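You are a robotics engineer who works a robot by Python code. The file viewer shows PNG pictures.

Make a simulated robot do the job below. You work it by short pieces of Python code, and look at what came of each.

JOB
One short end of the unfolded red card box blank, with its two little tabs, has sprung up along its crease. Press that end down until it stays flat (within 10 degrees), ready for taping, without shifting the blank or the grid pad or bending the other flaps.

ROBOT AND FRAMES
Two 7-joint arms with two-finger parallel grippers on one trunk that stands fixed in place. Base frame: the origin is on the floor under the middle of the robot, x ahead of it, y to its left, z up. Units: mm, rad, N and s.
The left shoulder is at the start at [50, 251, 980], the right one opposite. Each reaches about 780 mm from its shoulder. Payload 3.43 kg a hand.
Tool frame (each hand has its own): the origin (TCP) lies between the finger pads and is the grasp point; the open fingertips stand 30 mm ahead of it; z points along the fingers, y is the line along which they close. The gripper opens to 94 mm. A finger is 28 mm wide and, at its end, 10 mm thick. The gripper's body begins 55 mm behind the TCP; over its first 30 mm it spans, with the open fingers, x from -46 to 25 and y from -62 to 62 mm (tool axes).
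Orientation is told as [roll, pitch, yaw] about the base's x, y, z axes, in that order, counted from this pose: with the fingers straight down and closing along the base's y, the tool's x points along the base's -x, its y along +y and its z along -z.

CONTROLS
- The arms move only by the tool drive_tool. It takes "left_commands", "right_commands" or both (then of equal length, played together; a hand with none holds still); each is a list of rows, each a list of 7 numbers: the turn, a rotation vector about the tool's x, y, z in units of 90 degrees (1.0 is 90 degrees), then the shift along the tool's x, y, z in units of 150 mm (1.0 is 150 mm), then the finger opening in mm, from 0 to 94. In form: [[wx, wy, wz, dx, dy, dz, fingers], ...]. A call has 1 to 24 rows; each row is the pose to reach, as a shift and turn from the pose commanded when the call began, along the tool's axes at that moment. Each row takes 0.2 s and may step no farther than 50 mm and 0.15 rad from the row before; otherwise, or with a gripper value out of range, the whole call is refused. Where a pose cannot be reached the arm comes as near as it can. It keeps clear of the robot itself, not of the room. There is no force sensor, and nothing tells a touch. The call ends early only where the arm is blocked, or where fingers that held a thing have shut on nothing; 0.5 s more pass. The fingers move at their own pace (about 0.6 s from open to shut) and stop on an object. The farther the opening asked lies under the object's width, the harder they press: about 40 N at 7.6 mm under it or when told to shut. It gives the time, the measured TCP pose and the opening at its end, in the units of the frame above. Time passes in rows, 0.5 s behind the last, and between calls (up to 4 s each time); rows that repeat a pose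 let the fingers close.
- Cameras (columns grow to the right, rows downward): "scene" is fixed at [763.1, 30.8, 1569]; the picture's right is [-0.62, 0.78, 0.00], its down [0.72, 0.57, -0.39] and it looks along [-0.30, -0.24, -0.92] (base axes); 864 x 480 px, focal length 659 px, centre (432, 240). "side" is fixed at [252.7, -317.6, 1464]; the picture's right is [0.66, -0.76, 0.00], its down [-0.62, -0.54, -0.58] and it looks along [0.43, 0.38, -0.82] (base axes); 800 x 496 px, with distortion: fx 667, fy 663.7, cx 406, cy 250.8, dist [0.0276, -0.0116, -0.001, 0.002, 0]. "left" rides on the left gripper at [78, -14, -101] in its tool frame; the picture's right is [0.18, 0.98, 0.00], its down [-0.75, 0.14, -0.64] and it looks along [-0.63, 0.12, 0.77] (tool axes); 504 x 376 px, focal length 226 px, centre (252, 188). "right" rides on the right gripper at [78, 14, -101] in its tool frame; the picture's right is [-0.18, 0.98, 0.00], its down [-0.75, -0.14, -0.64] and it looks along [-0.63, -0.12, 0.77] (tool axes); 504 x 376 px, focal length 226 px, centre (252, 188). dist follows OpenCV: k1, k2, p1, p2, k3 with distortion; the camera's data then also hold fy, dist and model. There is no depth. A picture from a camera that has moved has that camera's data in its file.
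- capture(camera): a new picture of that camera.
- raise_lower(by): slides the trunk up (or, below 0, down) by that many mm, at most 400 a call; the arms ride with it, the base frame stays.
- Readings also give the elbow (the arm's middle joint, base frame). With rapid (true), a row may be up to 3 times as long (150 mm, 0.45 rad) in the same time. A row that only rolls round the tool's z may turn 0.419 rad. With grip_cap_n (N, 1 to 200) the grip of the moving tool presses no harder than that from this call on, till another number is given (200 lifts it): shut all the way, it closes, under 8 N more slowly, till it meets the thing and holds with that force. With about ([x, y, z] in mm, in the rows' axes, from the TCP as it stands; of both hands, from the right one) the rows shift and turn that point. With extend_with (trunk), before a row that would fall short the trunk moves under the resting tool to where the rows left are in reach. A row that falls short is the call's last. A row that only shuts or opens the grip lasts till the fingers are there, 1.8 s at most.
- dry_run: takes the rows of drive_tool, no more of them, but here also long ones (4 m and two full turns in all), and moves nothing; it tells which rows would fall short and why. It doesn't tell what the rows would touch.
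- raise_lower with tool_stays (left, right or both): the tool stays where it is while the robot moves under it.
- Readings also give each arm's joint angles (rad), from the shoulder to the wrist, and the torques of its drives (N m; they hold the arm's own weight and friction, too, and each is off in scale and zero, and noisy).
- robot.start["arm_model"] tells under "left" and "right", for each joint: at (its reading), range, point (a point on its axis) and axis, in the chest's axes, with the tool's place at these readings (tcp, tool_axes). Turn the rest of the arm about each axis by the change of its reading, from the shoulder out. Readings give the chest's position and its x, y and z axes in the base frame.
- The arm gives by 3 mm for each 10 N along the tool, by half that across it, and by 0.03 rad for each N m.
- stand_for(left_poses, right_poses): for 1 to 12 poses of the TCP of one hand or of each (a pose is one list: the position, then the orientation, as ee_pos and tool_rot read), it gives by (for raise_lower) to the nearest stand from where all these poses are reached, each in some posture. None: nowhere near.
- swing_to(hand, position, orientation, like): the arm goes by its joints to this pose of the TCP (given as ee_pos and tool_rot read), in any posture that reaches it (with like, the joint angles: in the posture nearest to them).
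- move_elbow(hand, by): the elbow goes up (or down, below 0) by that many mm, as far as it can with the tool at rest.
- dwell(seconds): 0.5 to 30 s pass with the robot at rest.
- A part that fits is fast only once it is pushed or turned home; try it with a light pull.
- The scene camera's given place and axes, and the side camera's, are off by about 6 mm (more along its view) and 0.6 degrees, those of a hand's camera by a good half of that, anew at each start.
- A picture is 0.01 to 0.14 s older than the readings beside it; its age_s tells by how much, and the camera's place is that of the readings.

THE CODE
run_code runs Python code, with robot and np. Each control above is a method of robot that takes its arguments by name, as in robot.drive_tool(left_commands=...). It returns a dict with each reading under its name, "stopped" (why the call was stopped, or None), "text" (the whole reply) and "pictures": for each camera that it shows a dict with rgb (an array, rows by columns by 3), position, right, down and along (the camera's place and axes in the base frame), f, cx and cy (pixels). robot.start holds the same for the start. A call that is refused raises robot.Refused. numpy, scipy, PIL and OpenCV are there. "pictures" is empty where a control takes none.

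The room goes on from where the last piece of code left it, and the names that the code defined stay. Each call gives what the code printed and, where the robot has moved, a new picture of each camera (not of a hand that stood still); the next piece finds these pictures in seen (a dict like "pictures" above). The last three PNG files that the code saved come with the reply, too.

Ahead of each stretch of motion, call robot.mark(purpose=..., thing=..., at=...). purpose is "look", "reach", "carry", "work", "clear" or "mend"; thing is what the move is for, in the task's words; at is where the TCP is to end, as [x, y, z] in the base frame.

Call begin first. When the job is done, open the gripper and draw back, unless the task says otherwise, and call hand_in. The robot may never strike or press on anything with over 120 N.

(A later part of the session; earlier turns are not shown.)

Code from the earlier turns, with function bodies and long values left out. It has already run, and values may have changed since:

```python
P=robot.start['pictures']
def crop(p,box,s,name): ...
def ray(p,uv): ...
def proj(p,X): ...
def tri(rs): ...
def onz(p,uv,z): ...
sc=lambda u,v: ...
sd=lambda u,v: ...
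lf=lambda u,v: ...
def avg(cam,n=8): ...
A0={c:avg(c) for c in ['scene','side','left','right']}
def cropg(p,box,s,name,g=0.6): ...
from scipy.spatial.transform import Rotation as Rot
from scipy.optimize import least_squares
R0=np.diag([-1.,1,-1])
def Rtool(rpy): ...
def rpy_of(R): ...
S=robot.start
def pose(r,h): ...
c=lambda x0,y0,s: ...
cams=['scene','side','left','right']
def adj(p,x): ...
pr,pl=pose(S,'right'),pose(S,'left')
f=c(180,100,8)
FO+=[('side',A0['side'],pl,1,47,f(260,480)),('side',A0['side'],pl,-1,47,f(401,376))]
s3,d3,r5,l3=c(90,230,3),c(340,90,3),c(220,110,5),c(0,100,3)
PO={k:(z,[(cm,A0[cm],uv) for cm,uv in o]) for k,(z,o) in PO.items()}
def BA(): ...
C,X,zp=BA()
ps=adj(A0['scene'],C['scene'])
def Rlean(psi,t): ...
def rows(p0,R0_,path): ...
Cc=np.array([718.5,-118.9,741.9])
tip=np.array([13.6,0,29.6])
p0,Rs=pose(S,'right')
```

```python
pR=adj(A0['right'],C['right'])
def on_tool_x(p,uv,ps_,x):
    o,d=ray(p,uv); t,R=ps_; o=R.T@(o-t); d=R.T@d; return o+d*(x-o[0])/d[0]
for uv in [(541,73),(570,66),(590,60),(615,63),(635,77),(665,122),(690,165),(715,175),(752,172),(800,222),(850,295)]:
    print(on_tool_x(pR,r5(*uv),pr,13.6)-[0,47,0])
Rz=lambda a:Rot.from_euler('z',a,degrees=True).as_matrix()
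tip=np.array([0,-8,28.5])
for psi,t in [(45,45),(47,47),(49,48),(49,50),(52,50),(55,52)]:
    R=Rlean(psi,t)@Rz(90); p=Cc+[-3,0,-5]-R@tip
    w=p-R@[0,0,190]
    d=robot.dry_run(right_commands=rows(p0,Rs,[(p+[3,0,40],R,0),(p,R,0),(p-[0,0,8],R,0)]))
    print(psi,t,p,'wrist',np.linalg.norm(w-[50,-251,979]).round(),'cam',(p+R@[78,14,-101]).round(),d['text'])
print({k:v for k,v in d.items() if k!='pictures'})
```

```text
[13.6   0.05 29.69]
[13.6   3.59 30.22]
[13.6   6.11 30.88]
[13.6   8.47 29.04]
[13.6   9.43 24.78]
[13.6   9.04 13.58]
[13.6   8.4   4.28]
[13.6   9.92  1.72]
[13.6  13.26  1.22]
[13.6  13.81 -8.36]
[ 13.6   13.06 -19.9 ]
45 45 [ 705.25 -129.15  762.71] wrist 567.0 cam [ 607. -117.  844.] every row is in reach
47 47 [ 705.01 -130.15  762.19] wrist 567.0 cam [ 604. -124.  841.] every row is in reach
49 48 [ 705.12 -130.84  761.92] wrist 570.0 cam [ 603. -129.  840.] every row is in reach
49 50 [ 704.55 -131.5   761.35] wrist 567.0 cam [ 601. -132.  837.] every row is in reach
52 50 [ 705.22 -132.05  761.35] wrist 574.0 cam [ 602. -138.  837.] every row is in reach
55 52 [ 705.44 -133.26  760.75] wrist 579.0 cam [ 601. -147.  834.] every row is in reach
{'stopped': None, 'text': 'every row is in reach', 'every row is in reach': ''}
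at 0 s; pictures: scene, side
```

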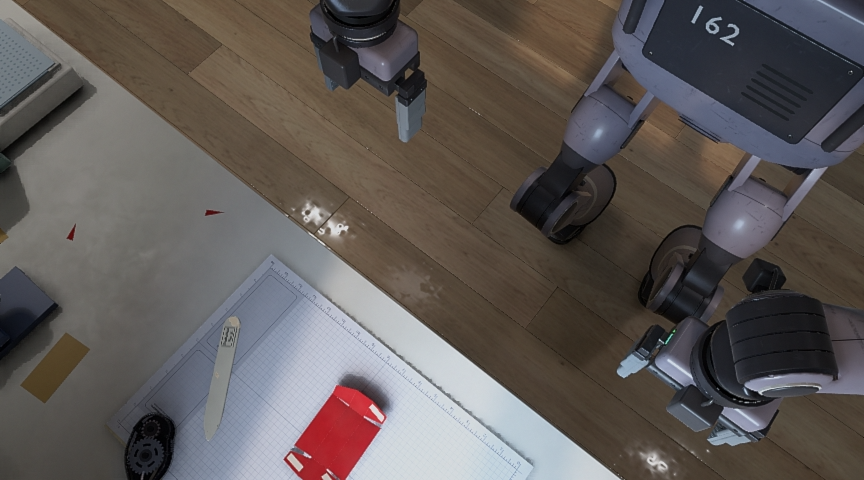

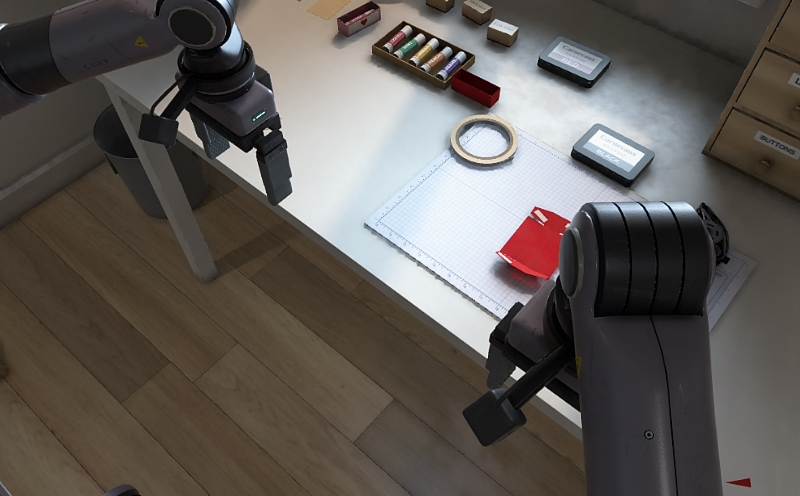

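```python
from scipy.spatial.transform import Slerp
u=np.array([np.cos(np.radians(4.2)),np.sin(np.radians(4.2)),0]); vv=np.array([-u[1],u[0],0]); ez=np.array([0,0,1.])
Rw=Rlean(49,48)@Rz(90); tip=np.array([0,-8.5,29.])
ph=Cc+0.3*u+27*ez-Rw@tip
sl=Slerp([0,1],Rot.from_matrix([Rs,Rw]))
N=16; path=[]
ctrl=ph+np.array([-25,-15,110.])
for i in range(1,N+1):
    s=i/N; s=s*s*(3-2*s)
    sr=min(1,i/(N-2)); sr=sr*sr*(3-2*sr)
    path.append(((1-s)**2*p0+2*s*(1-s)*ctrl+s*s*ph,sl(sr).as_matrix(),max(0,94*(1-i/9))))
rw=rows(p0,Rs,path)
d=robot.dry_run(right_commands=rw);print(d['text'])
if 'every row' in d['text']:
    robot.mark(purpose='reach',thing='sprung-up short end of the red card box blank',at=[float(a) for a in ph])
    r=robot.drive_tool(right_commands=rw); print(r['text']); print(ph,rpy_of(Rw))
    cmd=(ph.copy(),Rw.copy())
    A1={cm:avg(cm,6) for cm in cams}
    cropg(A1['scene'],(270,340,410,480),7,'a.png',.8); cropg(A1['right'],(130,60,380,250),5,'b.png',.7); cropg(A1['left'],(0,120,120,230),8,'c.png',.7)
```

```text
every row is in reach
time_s: 3.6
left_ee_pos: [517.8, 146.0, 929.2]
left_tool_rot: [-0.002, 0.0, -0.001]
left_gripper_width: 93.9
left_joint angles: [1.695, 0.374, -1.285, 1.243, -1.566, 1.922, -2.255]
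left_joint torques: [14.72, 0.09, 4.19, -1.11, -0.17, 0.21, 0.18]
left_elbow: [331.0, 345.4, 1020.6]
right_ee_pos: [709.2, -130.9, 792.6]
right_tool_rot: [0.839, -0.001, -0.717]
right_gripper_width: 0.0
right_joint angles: [1.405, 0.283, -1.368, 0.634, -1.274, 0.833, -2.299]
right_joint torques: [15.54, -1.03, 3.12, -0.49, 0.36, -0.59, -0.19]
right_elbow: [335.9, -311.9, 935.6]
right joints allow a turn about the tool's z of: [5.411, -0.698]
trunk travel left (down, up): [-196.0, 236.0]
chest position: [0.7, -0.1, 979.6]
chest axes: [[1.0, 0.0, 0.0], [0.0, 1.0, 0.0], [0.0, 0.0, 1.0]]
[ 708.39 -130.85  794.62] [ 0.84  0.   -0.72]
at 4 s; pictures: scene, right, side, a.png, b.png, c.png
```

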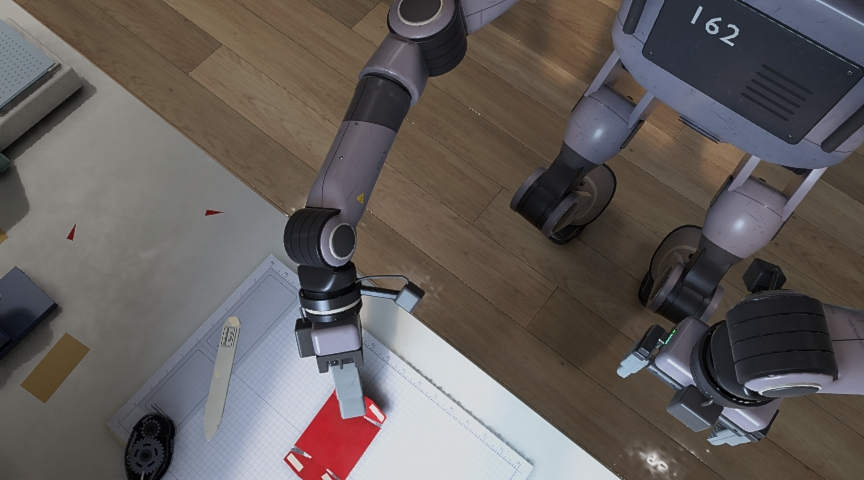

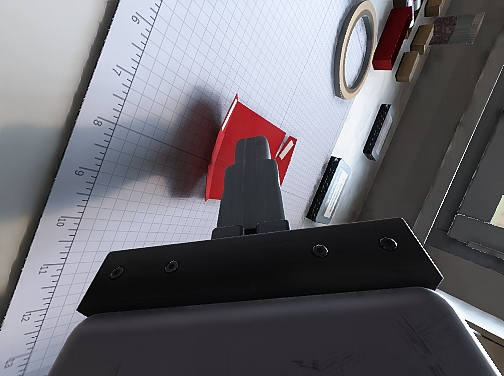

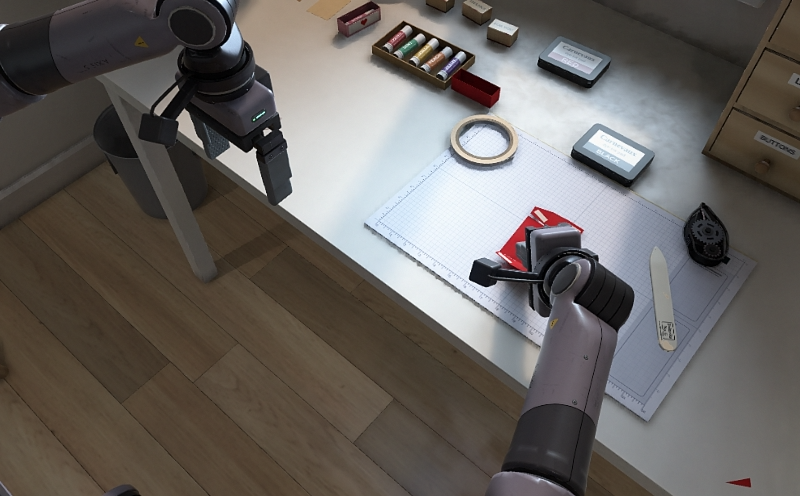

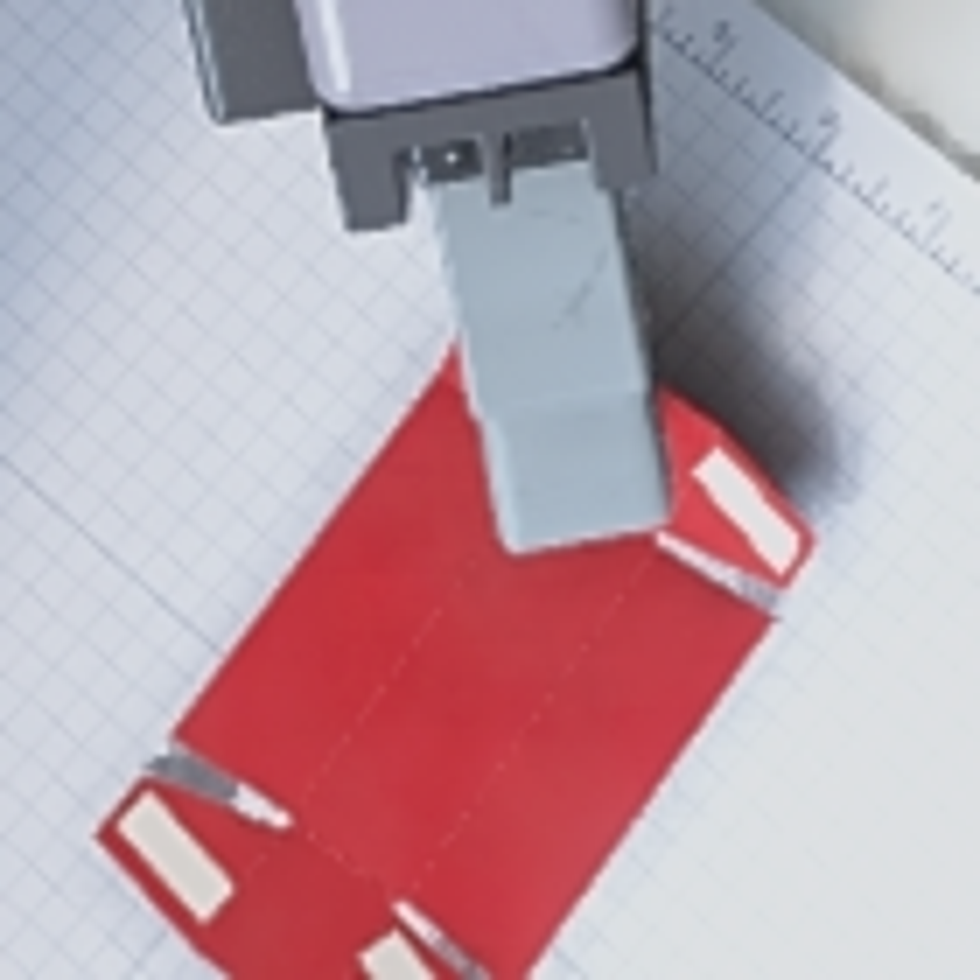

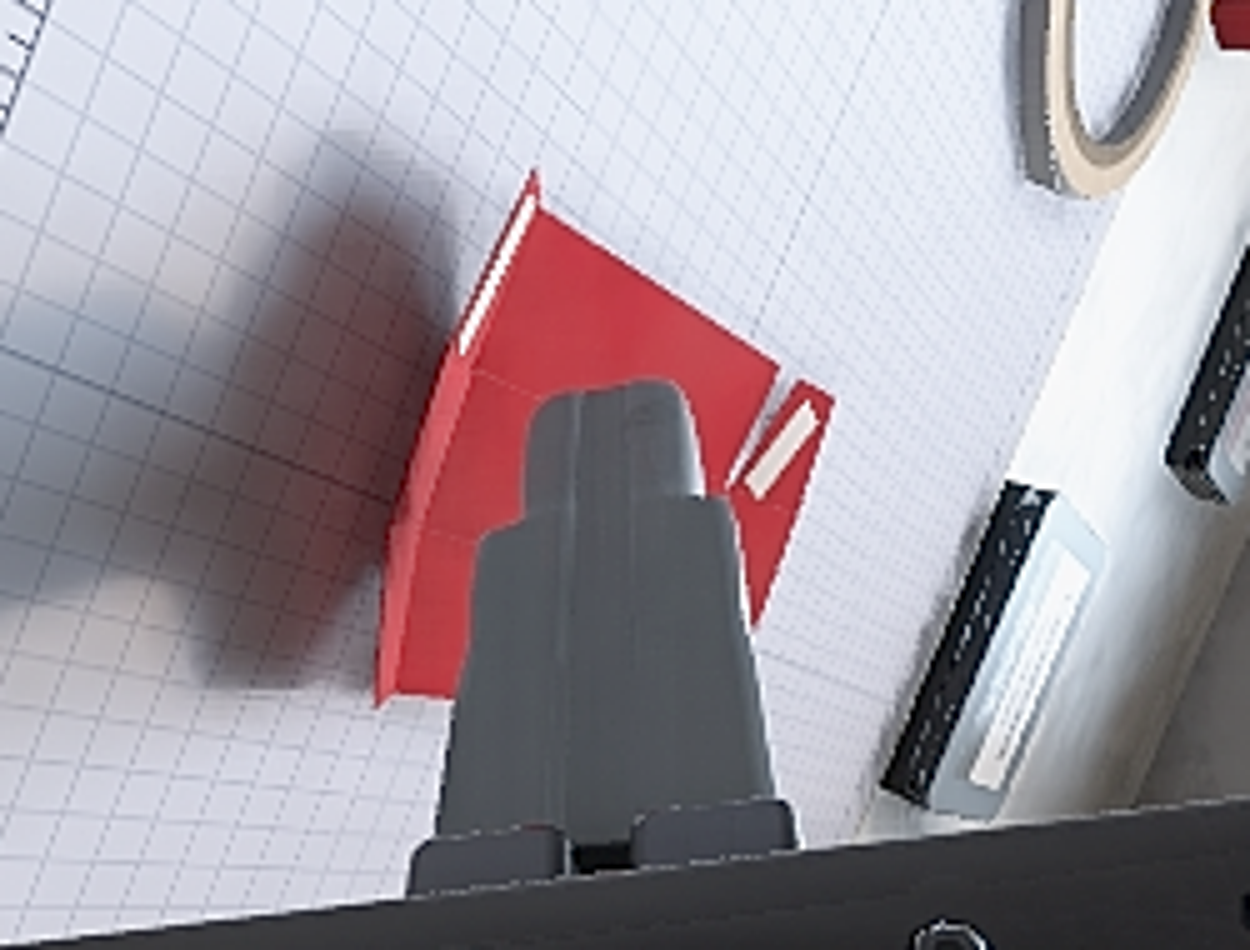

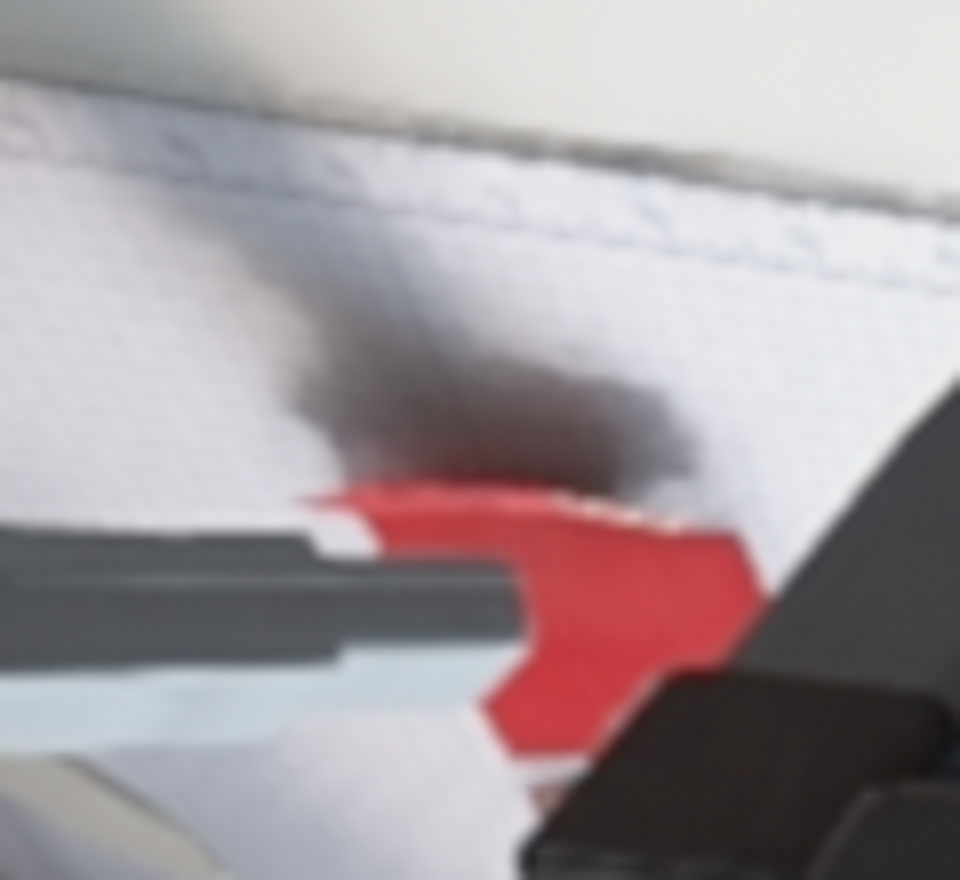

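```python
rr=robot.capture(camera='right'); print({k:v for k,v in rr.items() if k.startswith('right')})
p1=pose(rr if 'right_ee_pos' in rr else r,'right')
f=c(130,60,5); g=c(270,340,7)
for n,uv in {'tab+':(535,170),'top+':(447,352),'top-':(392,528),'tab-':(377,710)}.items():
    print(n,proj(adj(A1['right'],C['right']),X[n])-f(*uv))
    PO[n][1].append(('right',A1['right'],f(*uv)))
PO['lf+']=(None,[('side',A0['side'],sd(390,208)),('right',A1['right'],f(780,368))])
PO['ft+']=(None,[('side',A0['side'],sd(443,130)),('right',A1['right'],f(836,401))])
FO+=[('scene',A1['scene'],p1,-1,8,g(505,556)),('scene',A1['scene'],p1,1,8,g(673,525)),('right',A1['right'],p1,1,0,f(603,387))]
C,X,zp=BA()
ps=adj(A0['scene'],C['scene'])
sl_={n:onz(ps,uv,zp+.5) for n,uv in {'n-':sc(632,367),'n+':sc(752,453),'f-':sc(333,780),'f+':sc(452,873)}.items()};print(sl_)
pR=adj(A1['right'],C['right'])
print([onz(pR,f(*uv),zp+.5) for uv in [(472,370),(535,397),(418,532),(470,541)]])
print('edge ends',[p1[0]+p1[1]@(tip+[s*13.6,0,0]) for s in(1,-1)])
```

```text
{}
tab+ [-3.37  1.29]
top+ [-5.    1.59]
top- [-5.01  1.69]
tab- [-4.23  1.2 ]
F right [ 0.78 -0.9 ]
F right [1.2  0.04]
F right [ 0.22 -0.69]
F right [-0.13 -1.66]
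F left [ 1.25 -0.14]
F left [ 0.07 -0.78]
F left [-0.82  0.8 ]
F scene [ 0.55 -0.04]
F scene [-0.63 -1.67]
F scene [0.67 0.29]
F scene [-0.87 -0.28]
F side [-0.1   0.35]
F side [0.68 0.25]
F scene [-0.18 -0.62]
F scene [-0.82 -0.39]
F right [-1.05  1.74]
padn- [ 634.75 -344.07  744.19] [0.11 0.04] [-0.13  0.12]
padn+ [633.76  86.94 744.15] [-0.06  0.16] [-0.36 -0.03] [0.12 0.19] [-0.44 -0.11]
padf- [ 920.14 -344.05  744.25] [0.25 0.3 ] [0.25 0.25]
bone1 [ 856.16 -232.85  746.76] [0.06 0.2 ] [-0.24 -0.15]
ln+ [715.26 -81.66 747.26] [-0.2  -0.02] [-0.22 -0.01] [-0.01  0.  ]
lf- [ 794.74 -148.96  748.17] [-0.17 -0.35] [0.41 0.05] [0.13 0.15]
fs+ [ 790.63 -101.48  744.66] [ 0.19 -0.1 ] [ 0.22 -0.2 ]
fs- [ 792.43 -124.19  744.73] [-0.11  0.11] [-0.13  0.19]
tab+ [701.44 -83.13 760.19] [-0.18  0.01] [-0.1   0.21] [ 0.09 -0.06]
tab- [ 711.38 -154.45  758.98] [0.2 0.5] [-0.36 -0.1 ] [-0.07  0.06]
top+ [ 698.07 -108.48  761.17] [-0.08 -0.  ] [-0.25 -0.38] [-0.16  0.11]
top- [ 699.76 -130.93  761.59] [0.56 0.23] [ 0.26 -0.3 ] [-0.02  0.28] [-0.28  0.18]
lf+ [790.03 -75.91 745.56] [-0.15 -0.12] [-0.07  0.11]
ft+ [806.53 -75.12 750.25] [0.17 0.12] [ 0.07 -0.13]
w,L,z [ 13.72  28.87 744.2 ] [0.19 0.52 0.93] pt sd [0.77 0.59 0.96]
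scene [-1.69 -5.32  2.6 ] [ 0.22  0.19 -0.59]
side [-1.41 -0.1  -3.42] [0.02 0.18 0.08]
left [-0.34 -2.56  2.81] [ 0.05 -0.54  0.03]
right [-1.71 -2.89 -0.24] [-0.11  0.23 -0.05]
{'n-': array([ 719.28, -129.71,  744.7 ]), 'n+': array([ 717.44, -106.95,  744.7 ]), 'f-': array([ 792.26, -124.2 ,  744.7 ]), 'f+': array([ 790.86, -101.59,  744.7 ])}
[array([ 717.78, -105.93,  744.7 ]), array([ 731.71, -104.68,  744.7 ]), array([ 719.6 , -130.53,  744.7 ]), array([ 730.18, -128.97,  744.7 ])]
edge ends [array([ 709.41, -110.  ,  766.88]), array([ 729.92, -127.87,  766.91])]
at 4 s; pictures: none, as the robot has not moved
```

```python
def B_(p): return np.array([p['right'],p['down'],p['along']]).T
Bt=pr[1].T@B_(P['right']); ct=pr[1].T@(P['right']['position']-pr[0]); print(ct)
def pose_from_cam(p):
    R=Rot.from_matrix(B_(p)@Bt.T).as_matrix(); return p['position']-R@ct,R
for p in (A0['right'],seen['right'],A1['right'],rr['pictures']['right']):
    q=pose_from_cam(p); print(q[0],np.round(rpy_of(q[1])*1000))
print(rr['text'])
p1=pose_from_cam(A1['right'])
FO[-3:]=[(a,b,p1,d_,e,h) for a,b,_,d_,e,h in FO[-3:]]
C,X,zp=BA()
ps=adj(A0['scene'],C['scene'])
sl_={n:onz(ps,uv,zp+.5) for n,uv in {'n-':sc(632,367),'n+':sc(752,453),'f-':sc(333,780),'f+':sc(452,873)}.items()};print(sl_)
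print('edge ends',[p1[0]+p1[1]@(tip+[s*13.6,0,0]) for s in(1,-1)])
```

```text
[  76.4    12.8  -101.51]
[ 473.2 -281.   993.6] [-1.  0. -0.]
[ 709.11 -129.24  793.76] [ 837.   -2. -717.]
[ 709.11 -129.24  793.76] [ 837.   -2. -717.]
[ 709.11 -129.24  793.76] [ 837.   -2. -717.]
taken
F right [ 0.35 -0.28]
F right [0.75 0.4 ]
F right [-0.3  -0.07]
F right [-0.58 -1.33]
F left [ 1.19 -0.09]
F left [ 0.05 -0.69]
F left [-0.76  0.71]
F scene [ 0.5  -0.28]
F scene [-0.7  -1.88]
F scene [0.52 0.24]
F scene [-1.04 -0.28]
F side [-0.03  0.29]
F side [0.65 0.27]
F scene [ 0.58 -0.2 ]
F scene [-0.16  0.06]
F right [0.65 0.24]
padn- [ 634.7  -343.75  744.49] [0.13 0.01] [-0.11  0.19]
padn+ [633.64  87.08 744.47] [-0.15  0.19] [-0.38 -0.01] [0.14 0.16] [-0.4  -0.14]
padf- [ 920.03 -343.54  744.55] [0.25 0.28] [0.25 0.23]
bone1 [ 856.02 -232.43  747.06] [0.05 0.19] [-0.22 -0.14]
ln+ [715.13 -81.38 747.63] [-0.23 -0.03] [-0.25 -0.01] [-0.  0.]
lf- [ 794.61 -148.64  748.45] [-0.21 -0.37] [0.42 0.04] [0.18 0.14]
fs+ [ 790.48 -101.16  744.97] [ 0.17 -0.11] [ 0.2 -0.2]
fs- [ 792.29 -123.85  745.04] [-0.13  0.11] [-0.15  0.2 ]
tab+ [701.34 -82.9  760.6 ] [-0.25 -0.01] [-0.09  0.19] [ 0.08 -0.09]
tab- [ 711.29 -154.16  759.33] [0.16 0.48] [-0.38 -0.1 ] [-0.07  0.02]
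top+ [ 697.97 -108.22  761.56] [-0.13 -0.02] [-0.24 -0.39] [-0.17  0.08]
top- [ 699.68 -130.65  761.95] [0.52 0.22] [ 0.26 -0.3 ] [-0.03  0.28] [-0.28  0.15]
lf+ [789.74 -75.75 746.08] [-0.12 -0.09] [-0.05  0.09]
ft+ [806.23 -74.96 750.75] [0.2  0.15] [ 0.09 -0.16]
w,L,z [ 13.63  28.58 744.5 ] [0.19 0.52 0.93] pt sd [0.77 0.59 0.96]
scene [-1.52 -5.11  2.49] [ 0.24  0.19 -0.62]
side [-1.39 -0.39 -3.07] [0.02 0.17 0.07]
left [-0.37 -2.32  2.69] [ 0.06 -0.52  0.03]
right [-1.39 -3.07 -0.46] [-0.13  0.22 -0.02]
{'n-': array([ 719.15, -129.4 ,  745.  ]), 'n+': array([ 717.3 , -106.64,  745.  ]), 'f-': array([ 792.1 , -123.84,  745.  ]), 'f+': array([ 790.69, -101.24,  745.  ])}
edge ends [array([ 709.31, -108.39,  768.01]), array([ 729.81, -126.27,  768.06])]
at 4 s; pictures: none, as the robot has not moved
```

```python
Cc=(sl_['n-']+sl_['n+'])/2
e0=p1[0]+Rw@tip; print(e0-Cc)
a=12.2
def edge(h):
    hh=np.clip(h,0,7.8); return Cc+(9.6-np.sqrt(a*a-hh*hh))*u+h*ez
hs=[20,15.5,11.5,8.8,7,5.4,3.9,2.5,1.2,0,-1.2,-2.4,-3.4,-4]
path=[]
for i,h in enumerate(hs):
    e=edge(h); k=max(0,1-(i+1)/3); e[:2]+=k*(e0-edge(23))[:2]
    path.append((cmd[0]+e-e0,Rw,0))
robot.mark(purpose='work',thing='sprung-up short end of the red card box blank',at=[float(x) for x in path[-1][0]])
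r2=robot.drive_tool(right_commands=rows(*cmd,path)); print(r2['text'])
cmd=(path[-1][0].copy(),Rw); print(cmd[0])
A2={cm:avg(cm,4) for cm in cams}
cropg(A2['scene'],(270,340,410,480),7,'a.png',.8); cropg(A2['right'],(130,40,380,230),5,'b.png',.7)
```

```text
[ 1.29  0.75 23.04]
time_s: 6.6
left_ee_pos: [517.5, 145.9, 929.5]
left_tool_rot: [-0.002, 0.0, -0.001]
left_gripper_width: 93.9
left_joint angles: [1.695, 0.374, -1.285, 1.243, -1.566, 1.922, -2.255]
left_joint torques: [14.59, 0.3, 4.18, -1.15, -0.17, 0.21, 0.19]
left_elbow: [331.0, 345.4, 1020.6]
right_ee_pos: [706.2, -132.4, 770.2]
right_tool_rot: [0.842, -0.002, -0.717]
right_gripper_width: 0.0
right_joint angles: [1.36, 0.29, -1.363, 0.644, -1.274, 0.798, -2.323]
right_joint torques: [12.76, -1.1, 2.25, -1.2, 0.09, -0.48, -0.16]
right_elbow: [337.9, -316.8, 923.8]
right joints allow a turn about the tool's z of: [5.585, -0.698]
trunk travel left (down, up): [-196.0, 236.0]
chest position: [0.4, -0.1, 979.6]
chest axes: [[1.0, 0.0, 0.0005], [0.0, 1.0, 0.0], [-0.0005, 0.0, 1.0]]
[ 704.51 -131.79  767.58]
at 7 s; pictures: scene, right, side, a.png, b.png
```

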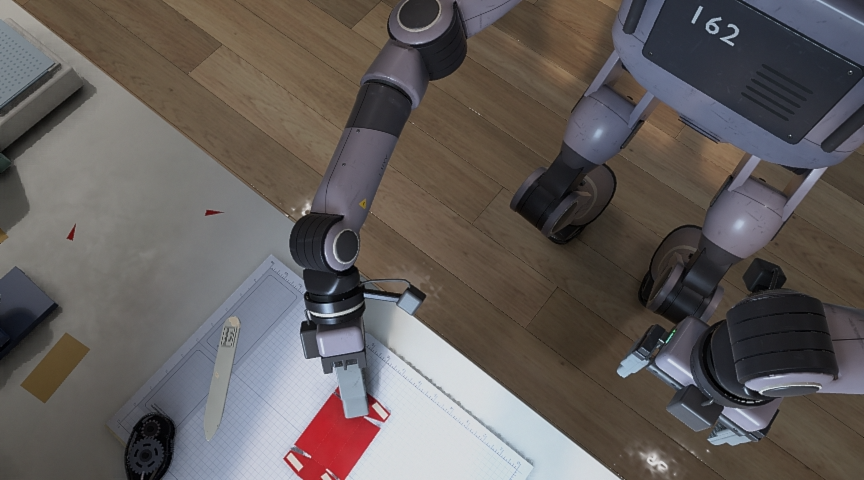

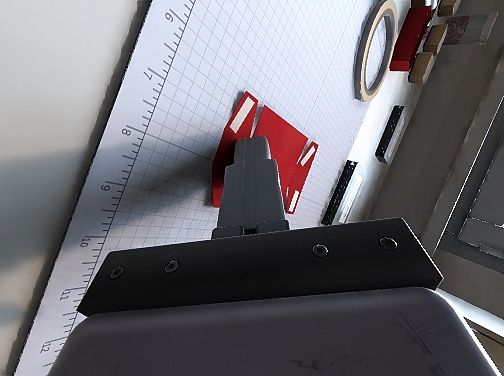

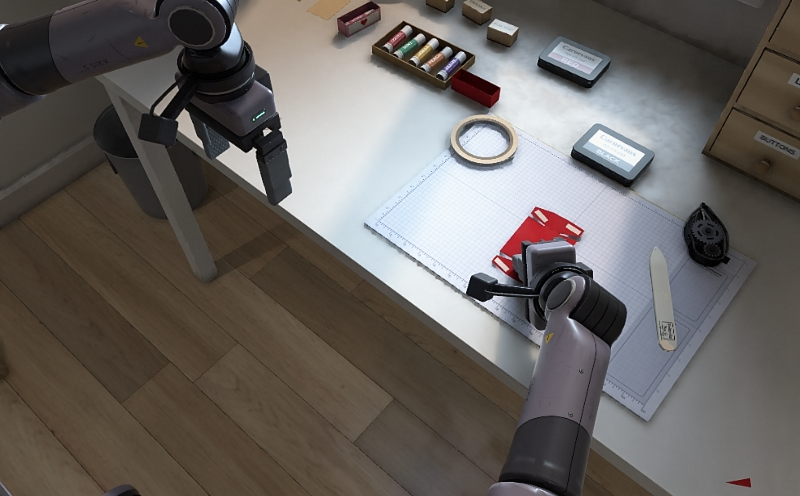

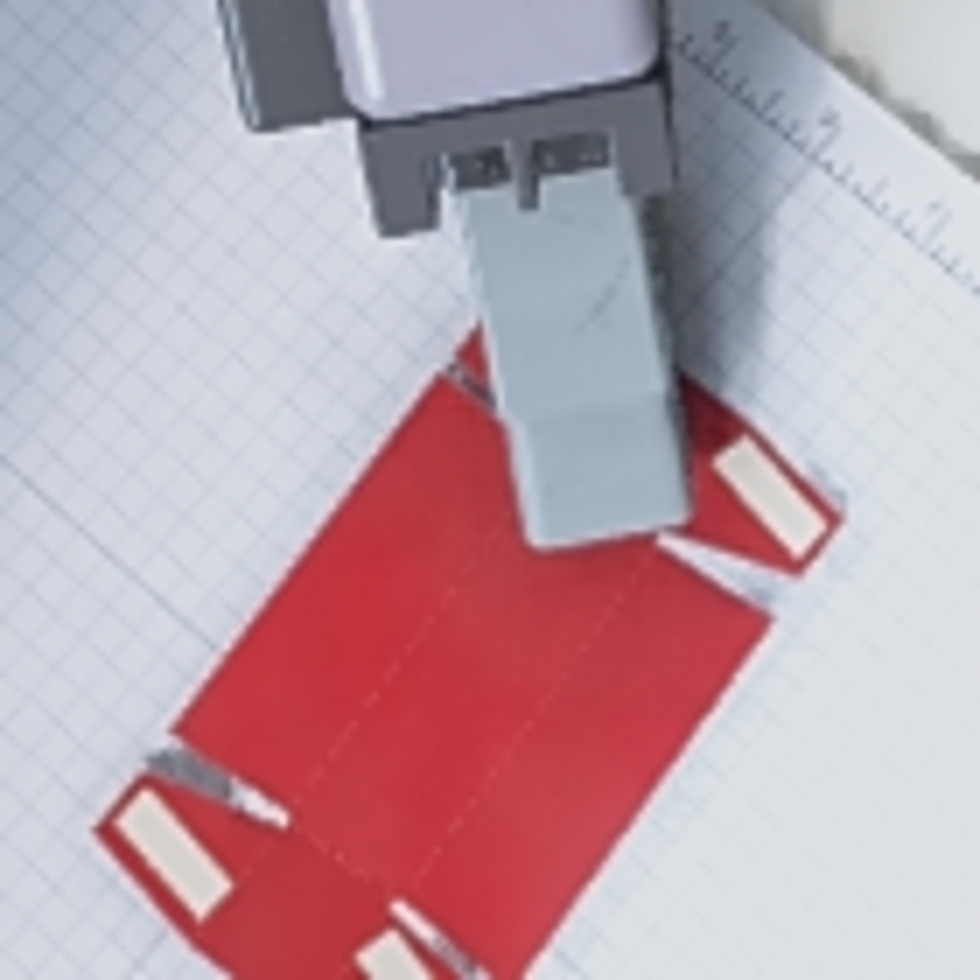

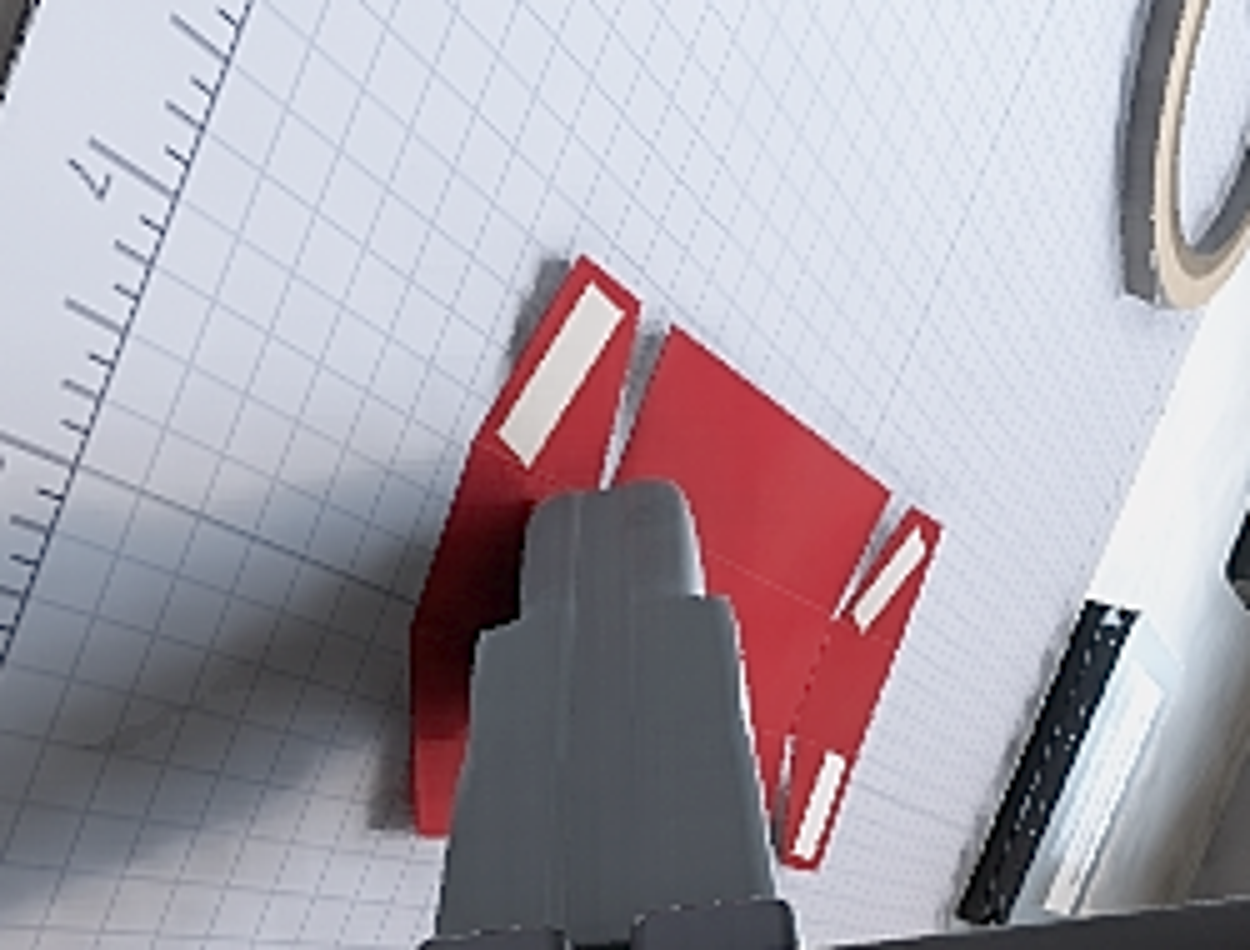

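```python
path=[(cmd[0]-ez*dz,Rw,0) for dz in (1.5,3,4.5,6)]
robot.mark(purpose='work',thing='sprung-up short end of the red card box blank',at=[float(x) for x in path[-1][0]])
r3=robot.drive_tool(right_commands=rows(*cmd,path)); cmd=(path[-1][0].copy(),Rw)
print(r3['stopped'],r3['right_ee_pos'],r3['right_tool_rot'],r3['right_joint torques'])
r3=robot.dwell(seconds=2); print(r3['right_ee_pos'],r3['right_tool_rot'],r3['right_joint torques'])
A3={cm:avg(cm,4) for cm in cams}
cropg(A3['scene'],(270,340,410,480),7,'a.png',.8); cropg(A3['right'],(130,40,380,230),5,'b.png',.7)
```

```text
None [706.2, -132.5, 769.8] [0.85, -0.002, -0.717] [9.03, -0.88, 0.28, -2.1, -0.47, -0.23, -0.14]
[706.3, -132.5, 769.8] [0.852, -0.002, -0.717] [9.47, -0.65, -0.18, -1.55, -0.49, 0.03, -0.14]
at 10 s; pictures: scene, side, a.png, b.png
```

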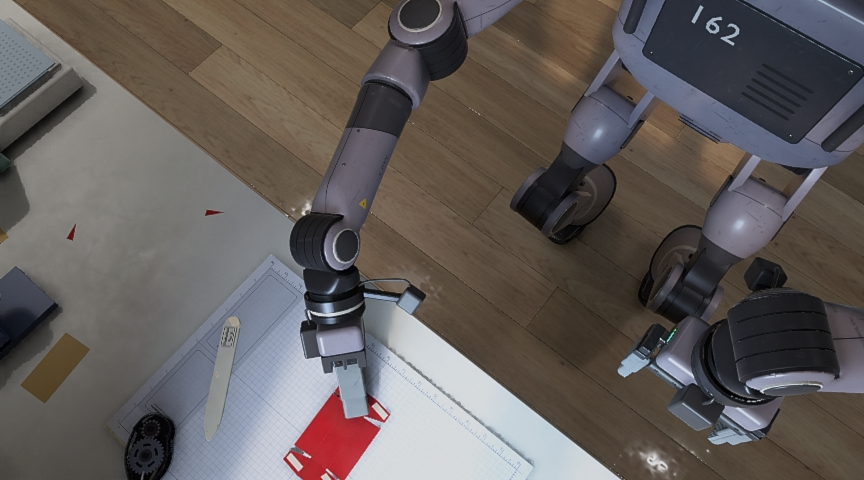

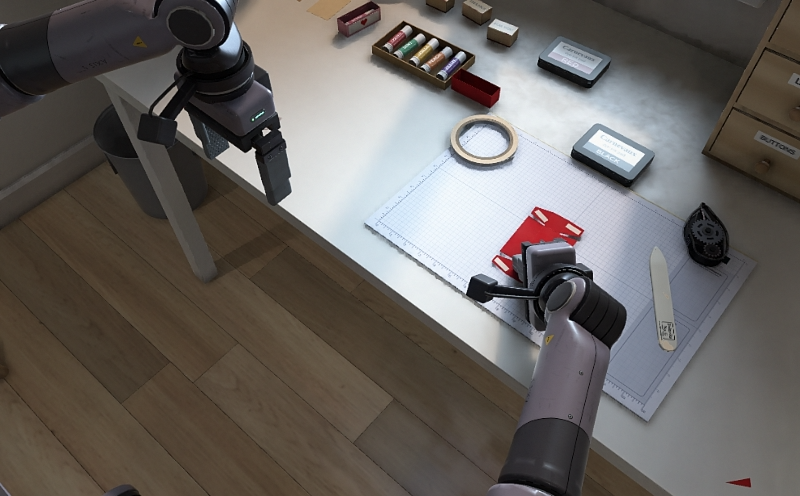

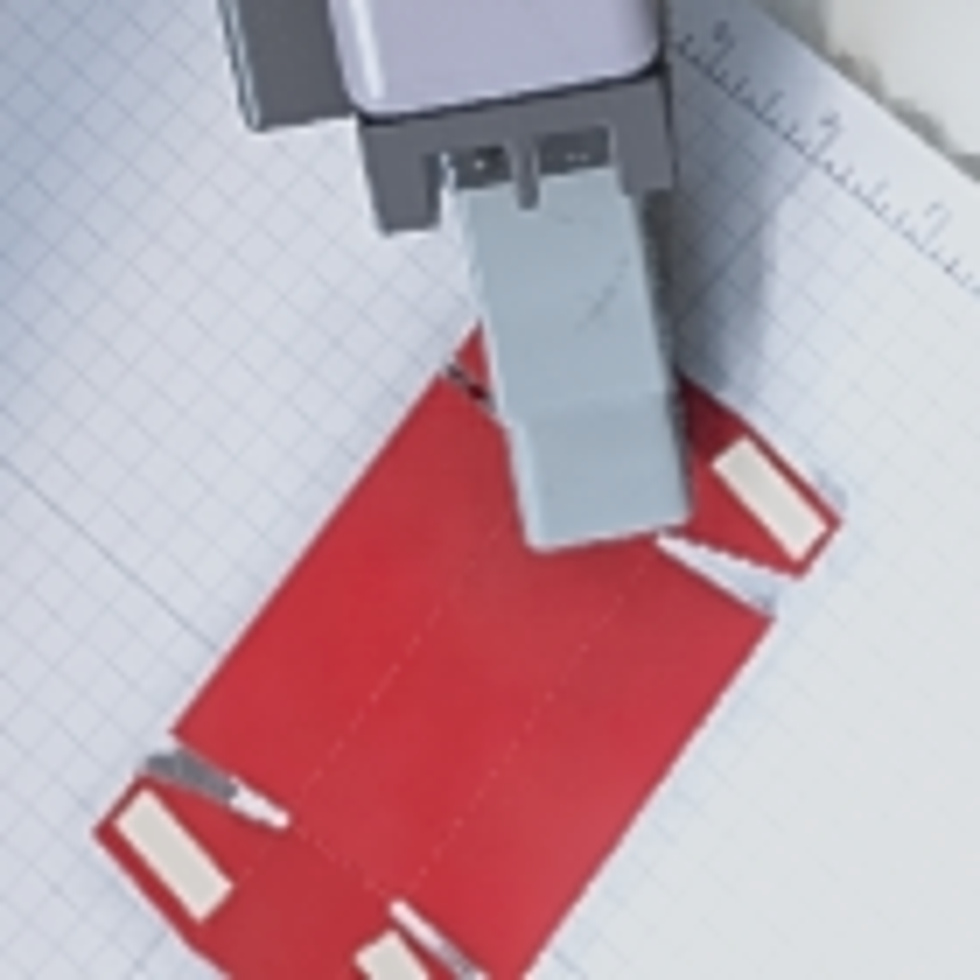

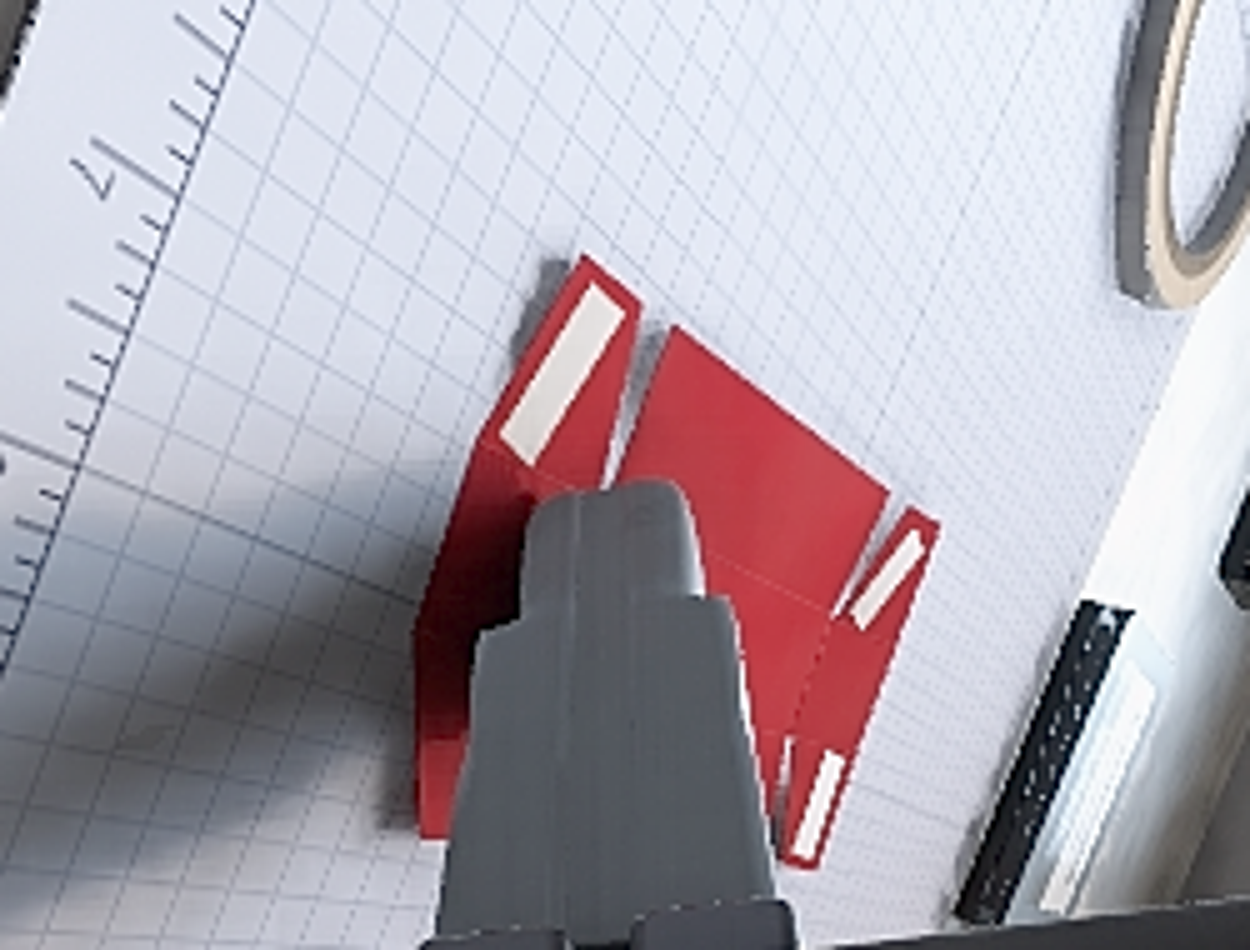

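```python
path=[(cmd[0]+ez*dz,Rw,0) for dz in (3,6.5,10,13,17,23,30,35)]
robot.mark(purpose='clear',thing='short end of the red card box blank',at=[float(x) for x in path[-1][0]])
r4=robot.drive_tool(right_commands=rows(*cmd,path)); cmd=(path[-1][0].copy(),Rw)
print(r4['stopped'],r4['right_ee_pos'],r4['right_tool_rot'],r4['right_joint torques'])
A4={cm:avg(cm,6) for cm in cams}
cropg(A4['scene'],(270,340,410,480),7,'a.png',.8); cropg(A4['right'],(130,60,380,250),5,'b.png',.7); cropg(A4['side'],(480,190,600,300),8,'c.png',.8)
```

```text
None [706.3, -132.4, 797.0] [0.838, -0.002, -0.717] [15.97, -0.14, 3.03, -0.17, 0.3, -0.64, -0.12]
at 12 s; pictures: scene, right, side, a.png, b.png, c.png
```

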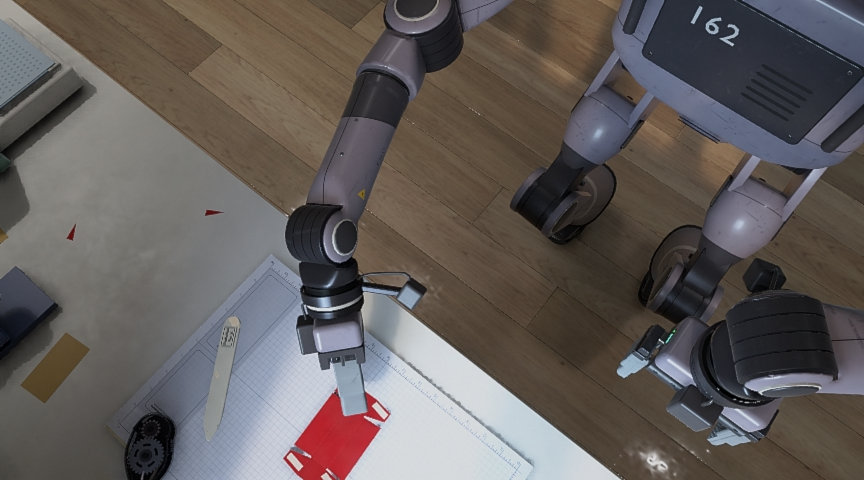

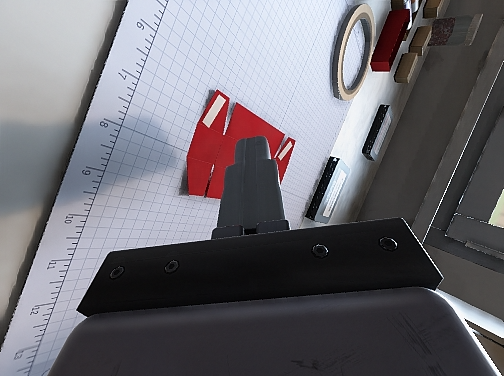

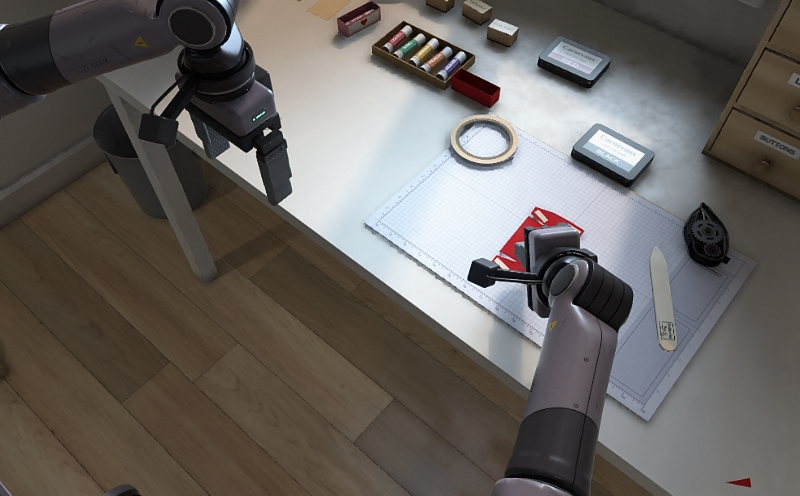

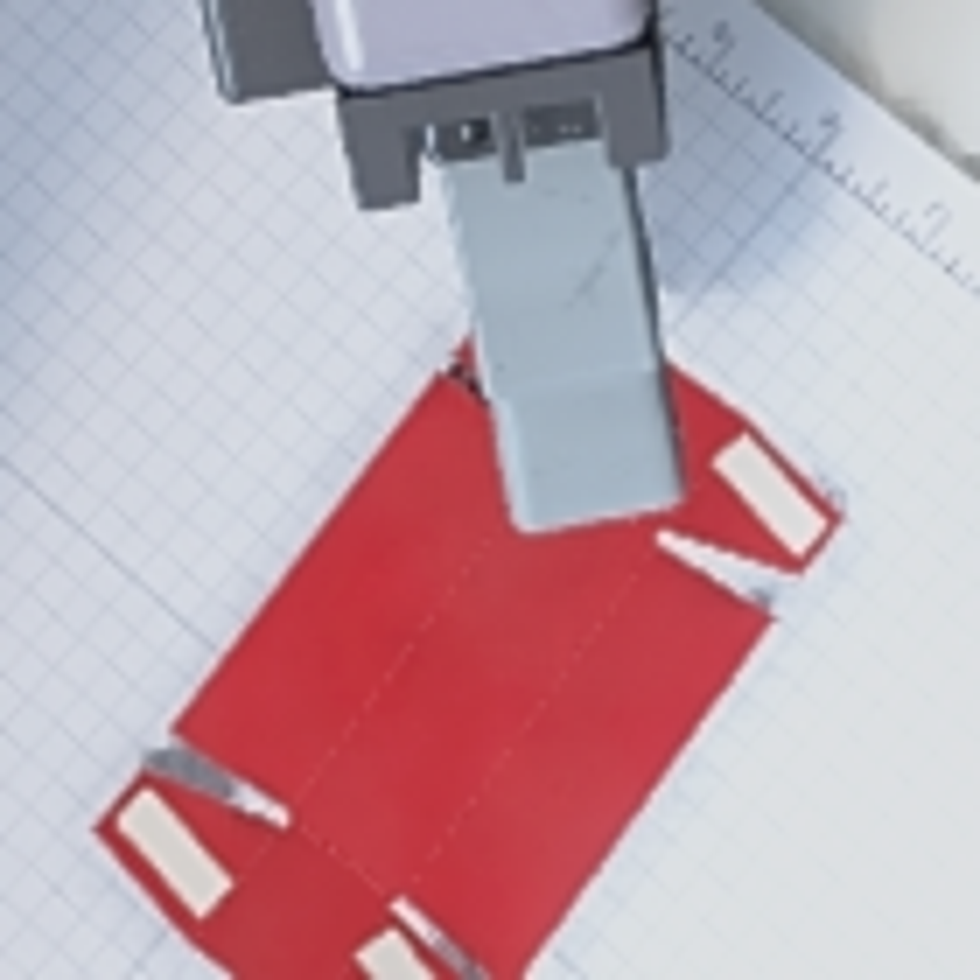

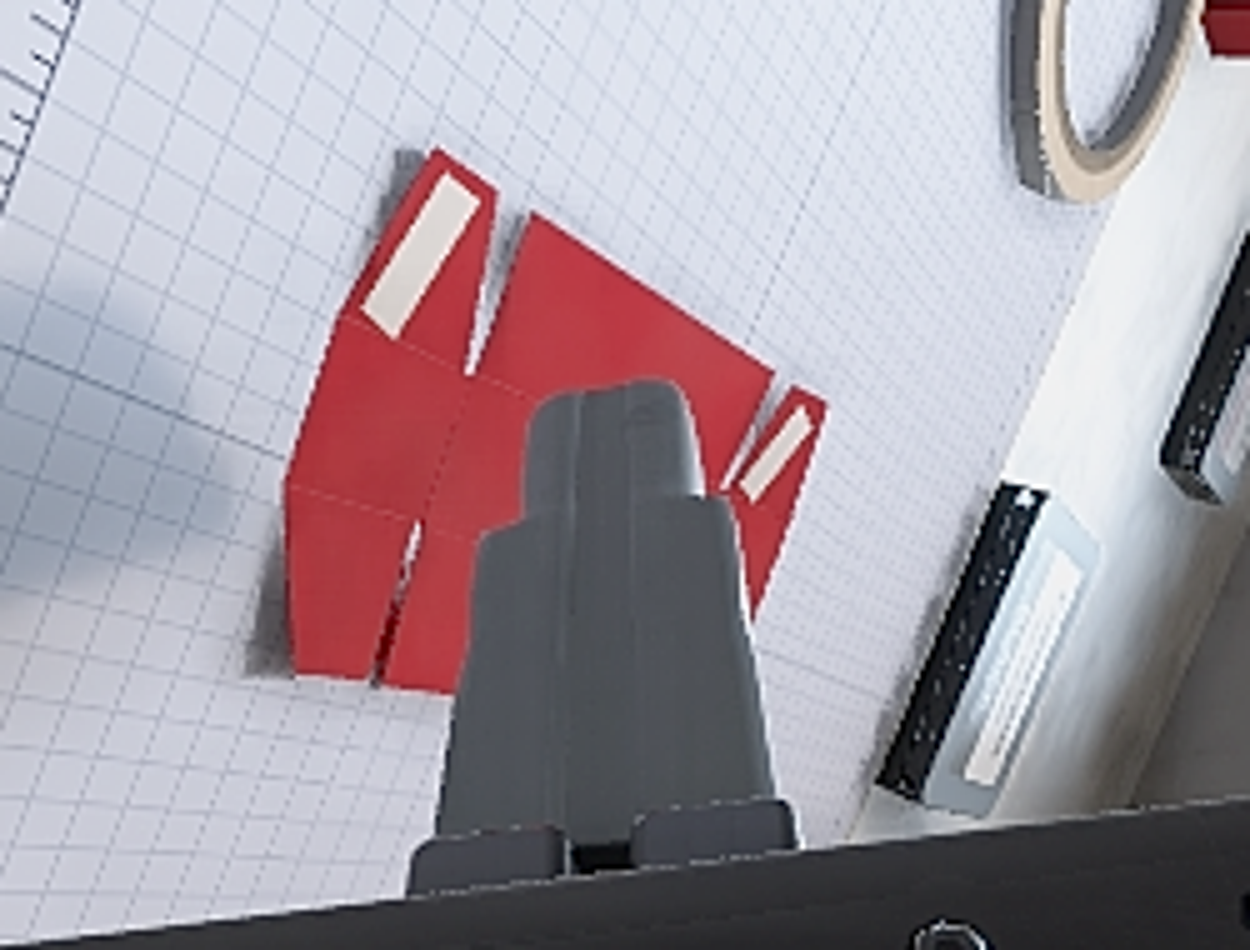

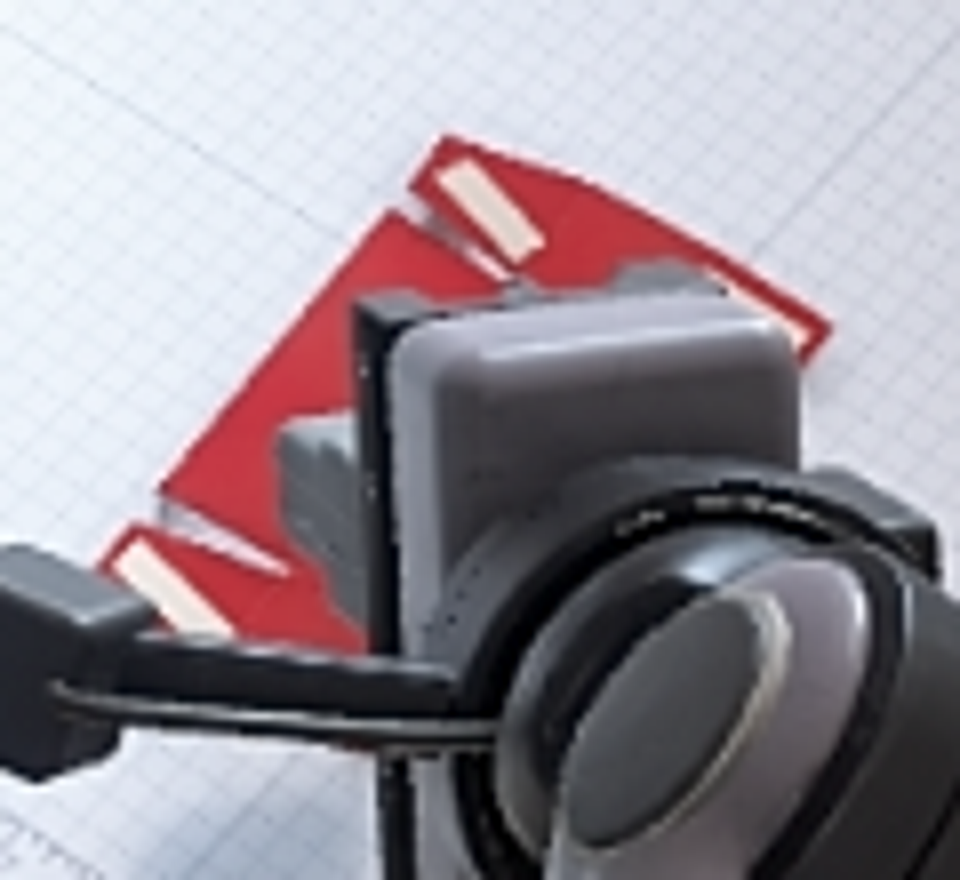

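```python
pR=adj(A4['right'],C['right'])
for root,top in [((470,375),(339,316)),((419,520),(285,483))]:
    q=onz(pR,f(*root),zp+.5)
    s=least_squares(lambda x:proj(pR,q+25.4*(-u*np.cos(x[0])+ez*np.sin(x[0]))+x[1]*vv)-f(*top),[0,0])
    print(q,'angle',np.degrees(s.x[0]),'flat length',np.linalg.norm(onz(pR,f(*top),zp+.5)-q))
ps=adj(A4['scene'],C['scene'])
print('end corner',tri([ray(ps,g(745,417)),ray(pR,f(339,316))]),'root',tri([ray(ps,g(658,536)),ray(pR,f(470,375))]))
print('tab+',tri([ray(ps,g(845,516)),ray(pR,f(436,146))]),'long+',tri([ray(ps,g(776,618)),ray(pR,f(532,211))]),X['ln+'])
robot.dwell(seconds=3)
A5=avg('right',6)
red=lambda p:((p['rgb'][80:205,175:300,0].astype(int)-p['rgb'][80:205,175:300,1])>50)
print('changed px',(red(A5)^red(A4['right'])).sum(),red(A5).sum())
```

```text
[ 717.99 -105.36  745.  ] angle 1.3825837688492195 flat length 24.940716515527555
[ 719.14 -128.23  745.  ] angle 2.574918199024098 flat length 24.544252535513735
end corner (array([ 692.27, -107.66,  746.42]), [np.float64(0.3681557032240874), np.float64(0.3681557032240645)]) root (array([ 717.16, -106.01,  746.17]), [np.float64(0.50357504880066), np.float64(0.5035750488006773)])
tab+ (array([694.45, -82.74, 749.47]), [np.float64(0.2792441255800455), np.float64(0.27924412558003403)]) long+ (array([714.91, -81.07, 748.06]), [np.float64(0.28289735436169045), np.float64(0.2828973543615848)]) [715.13 -81.38 747.63]
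changed px 106 4973
at 15 s; pictures: scene, side
```

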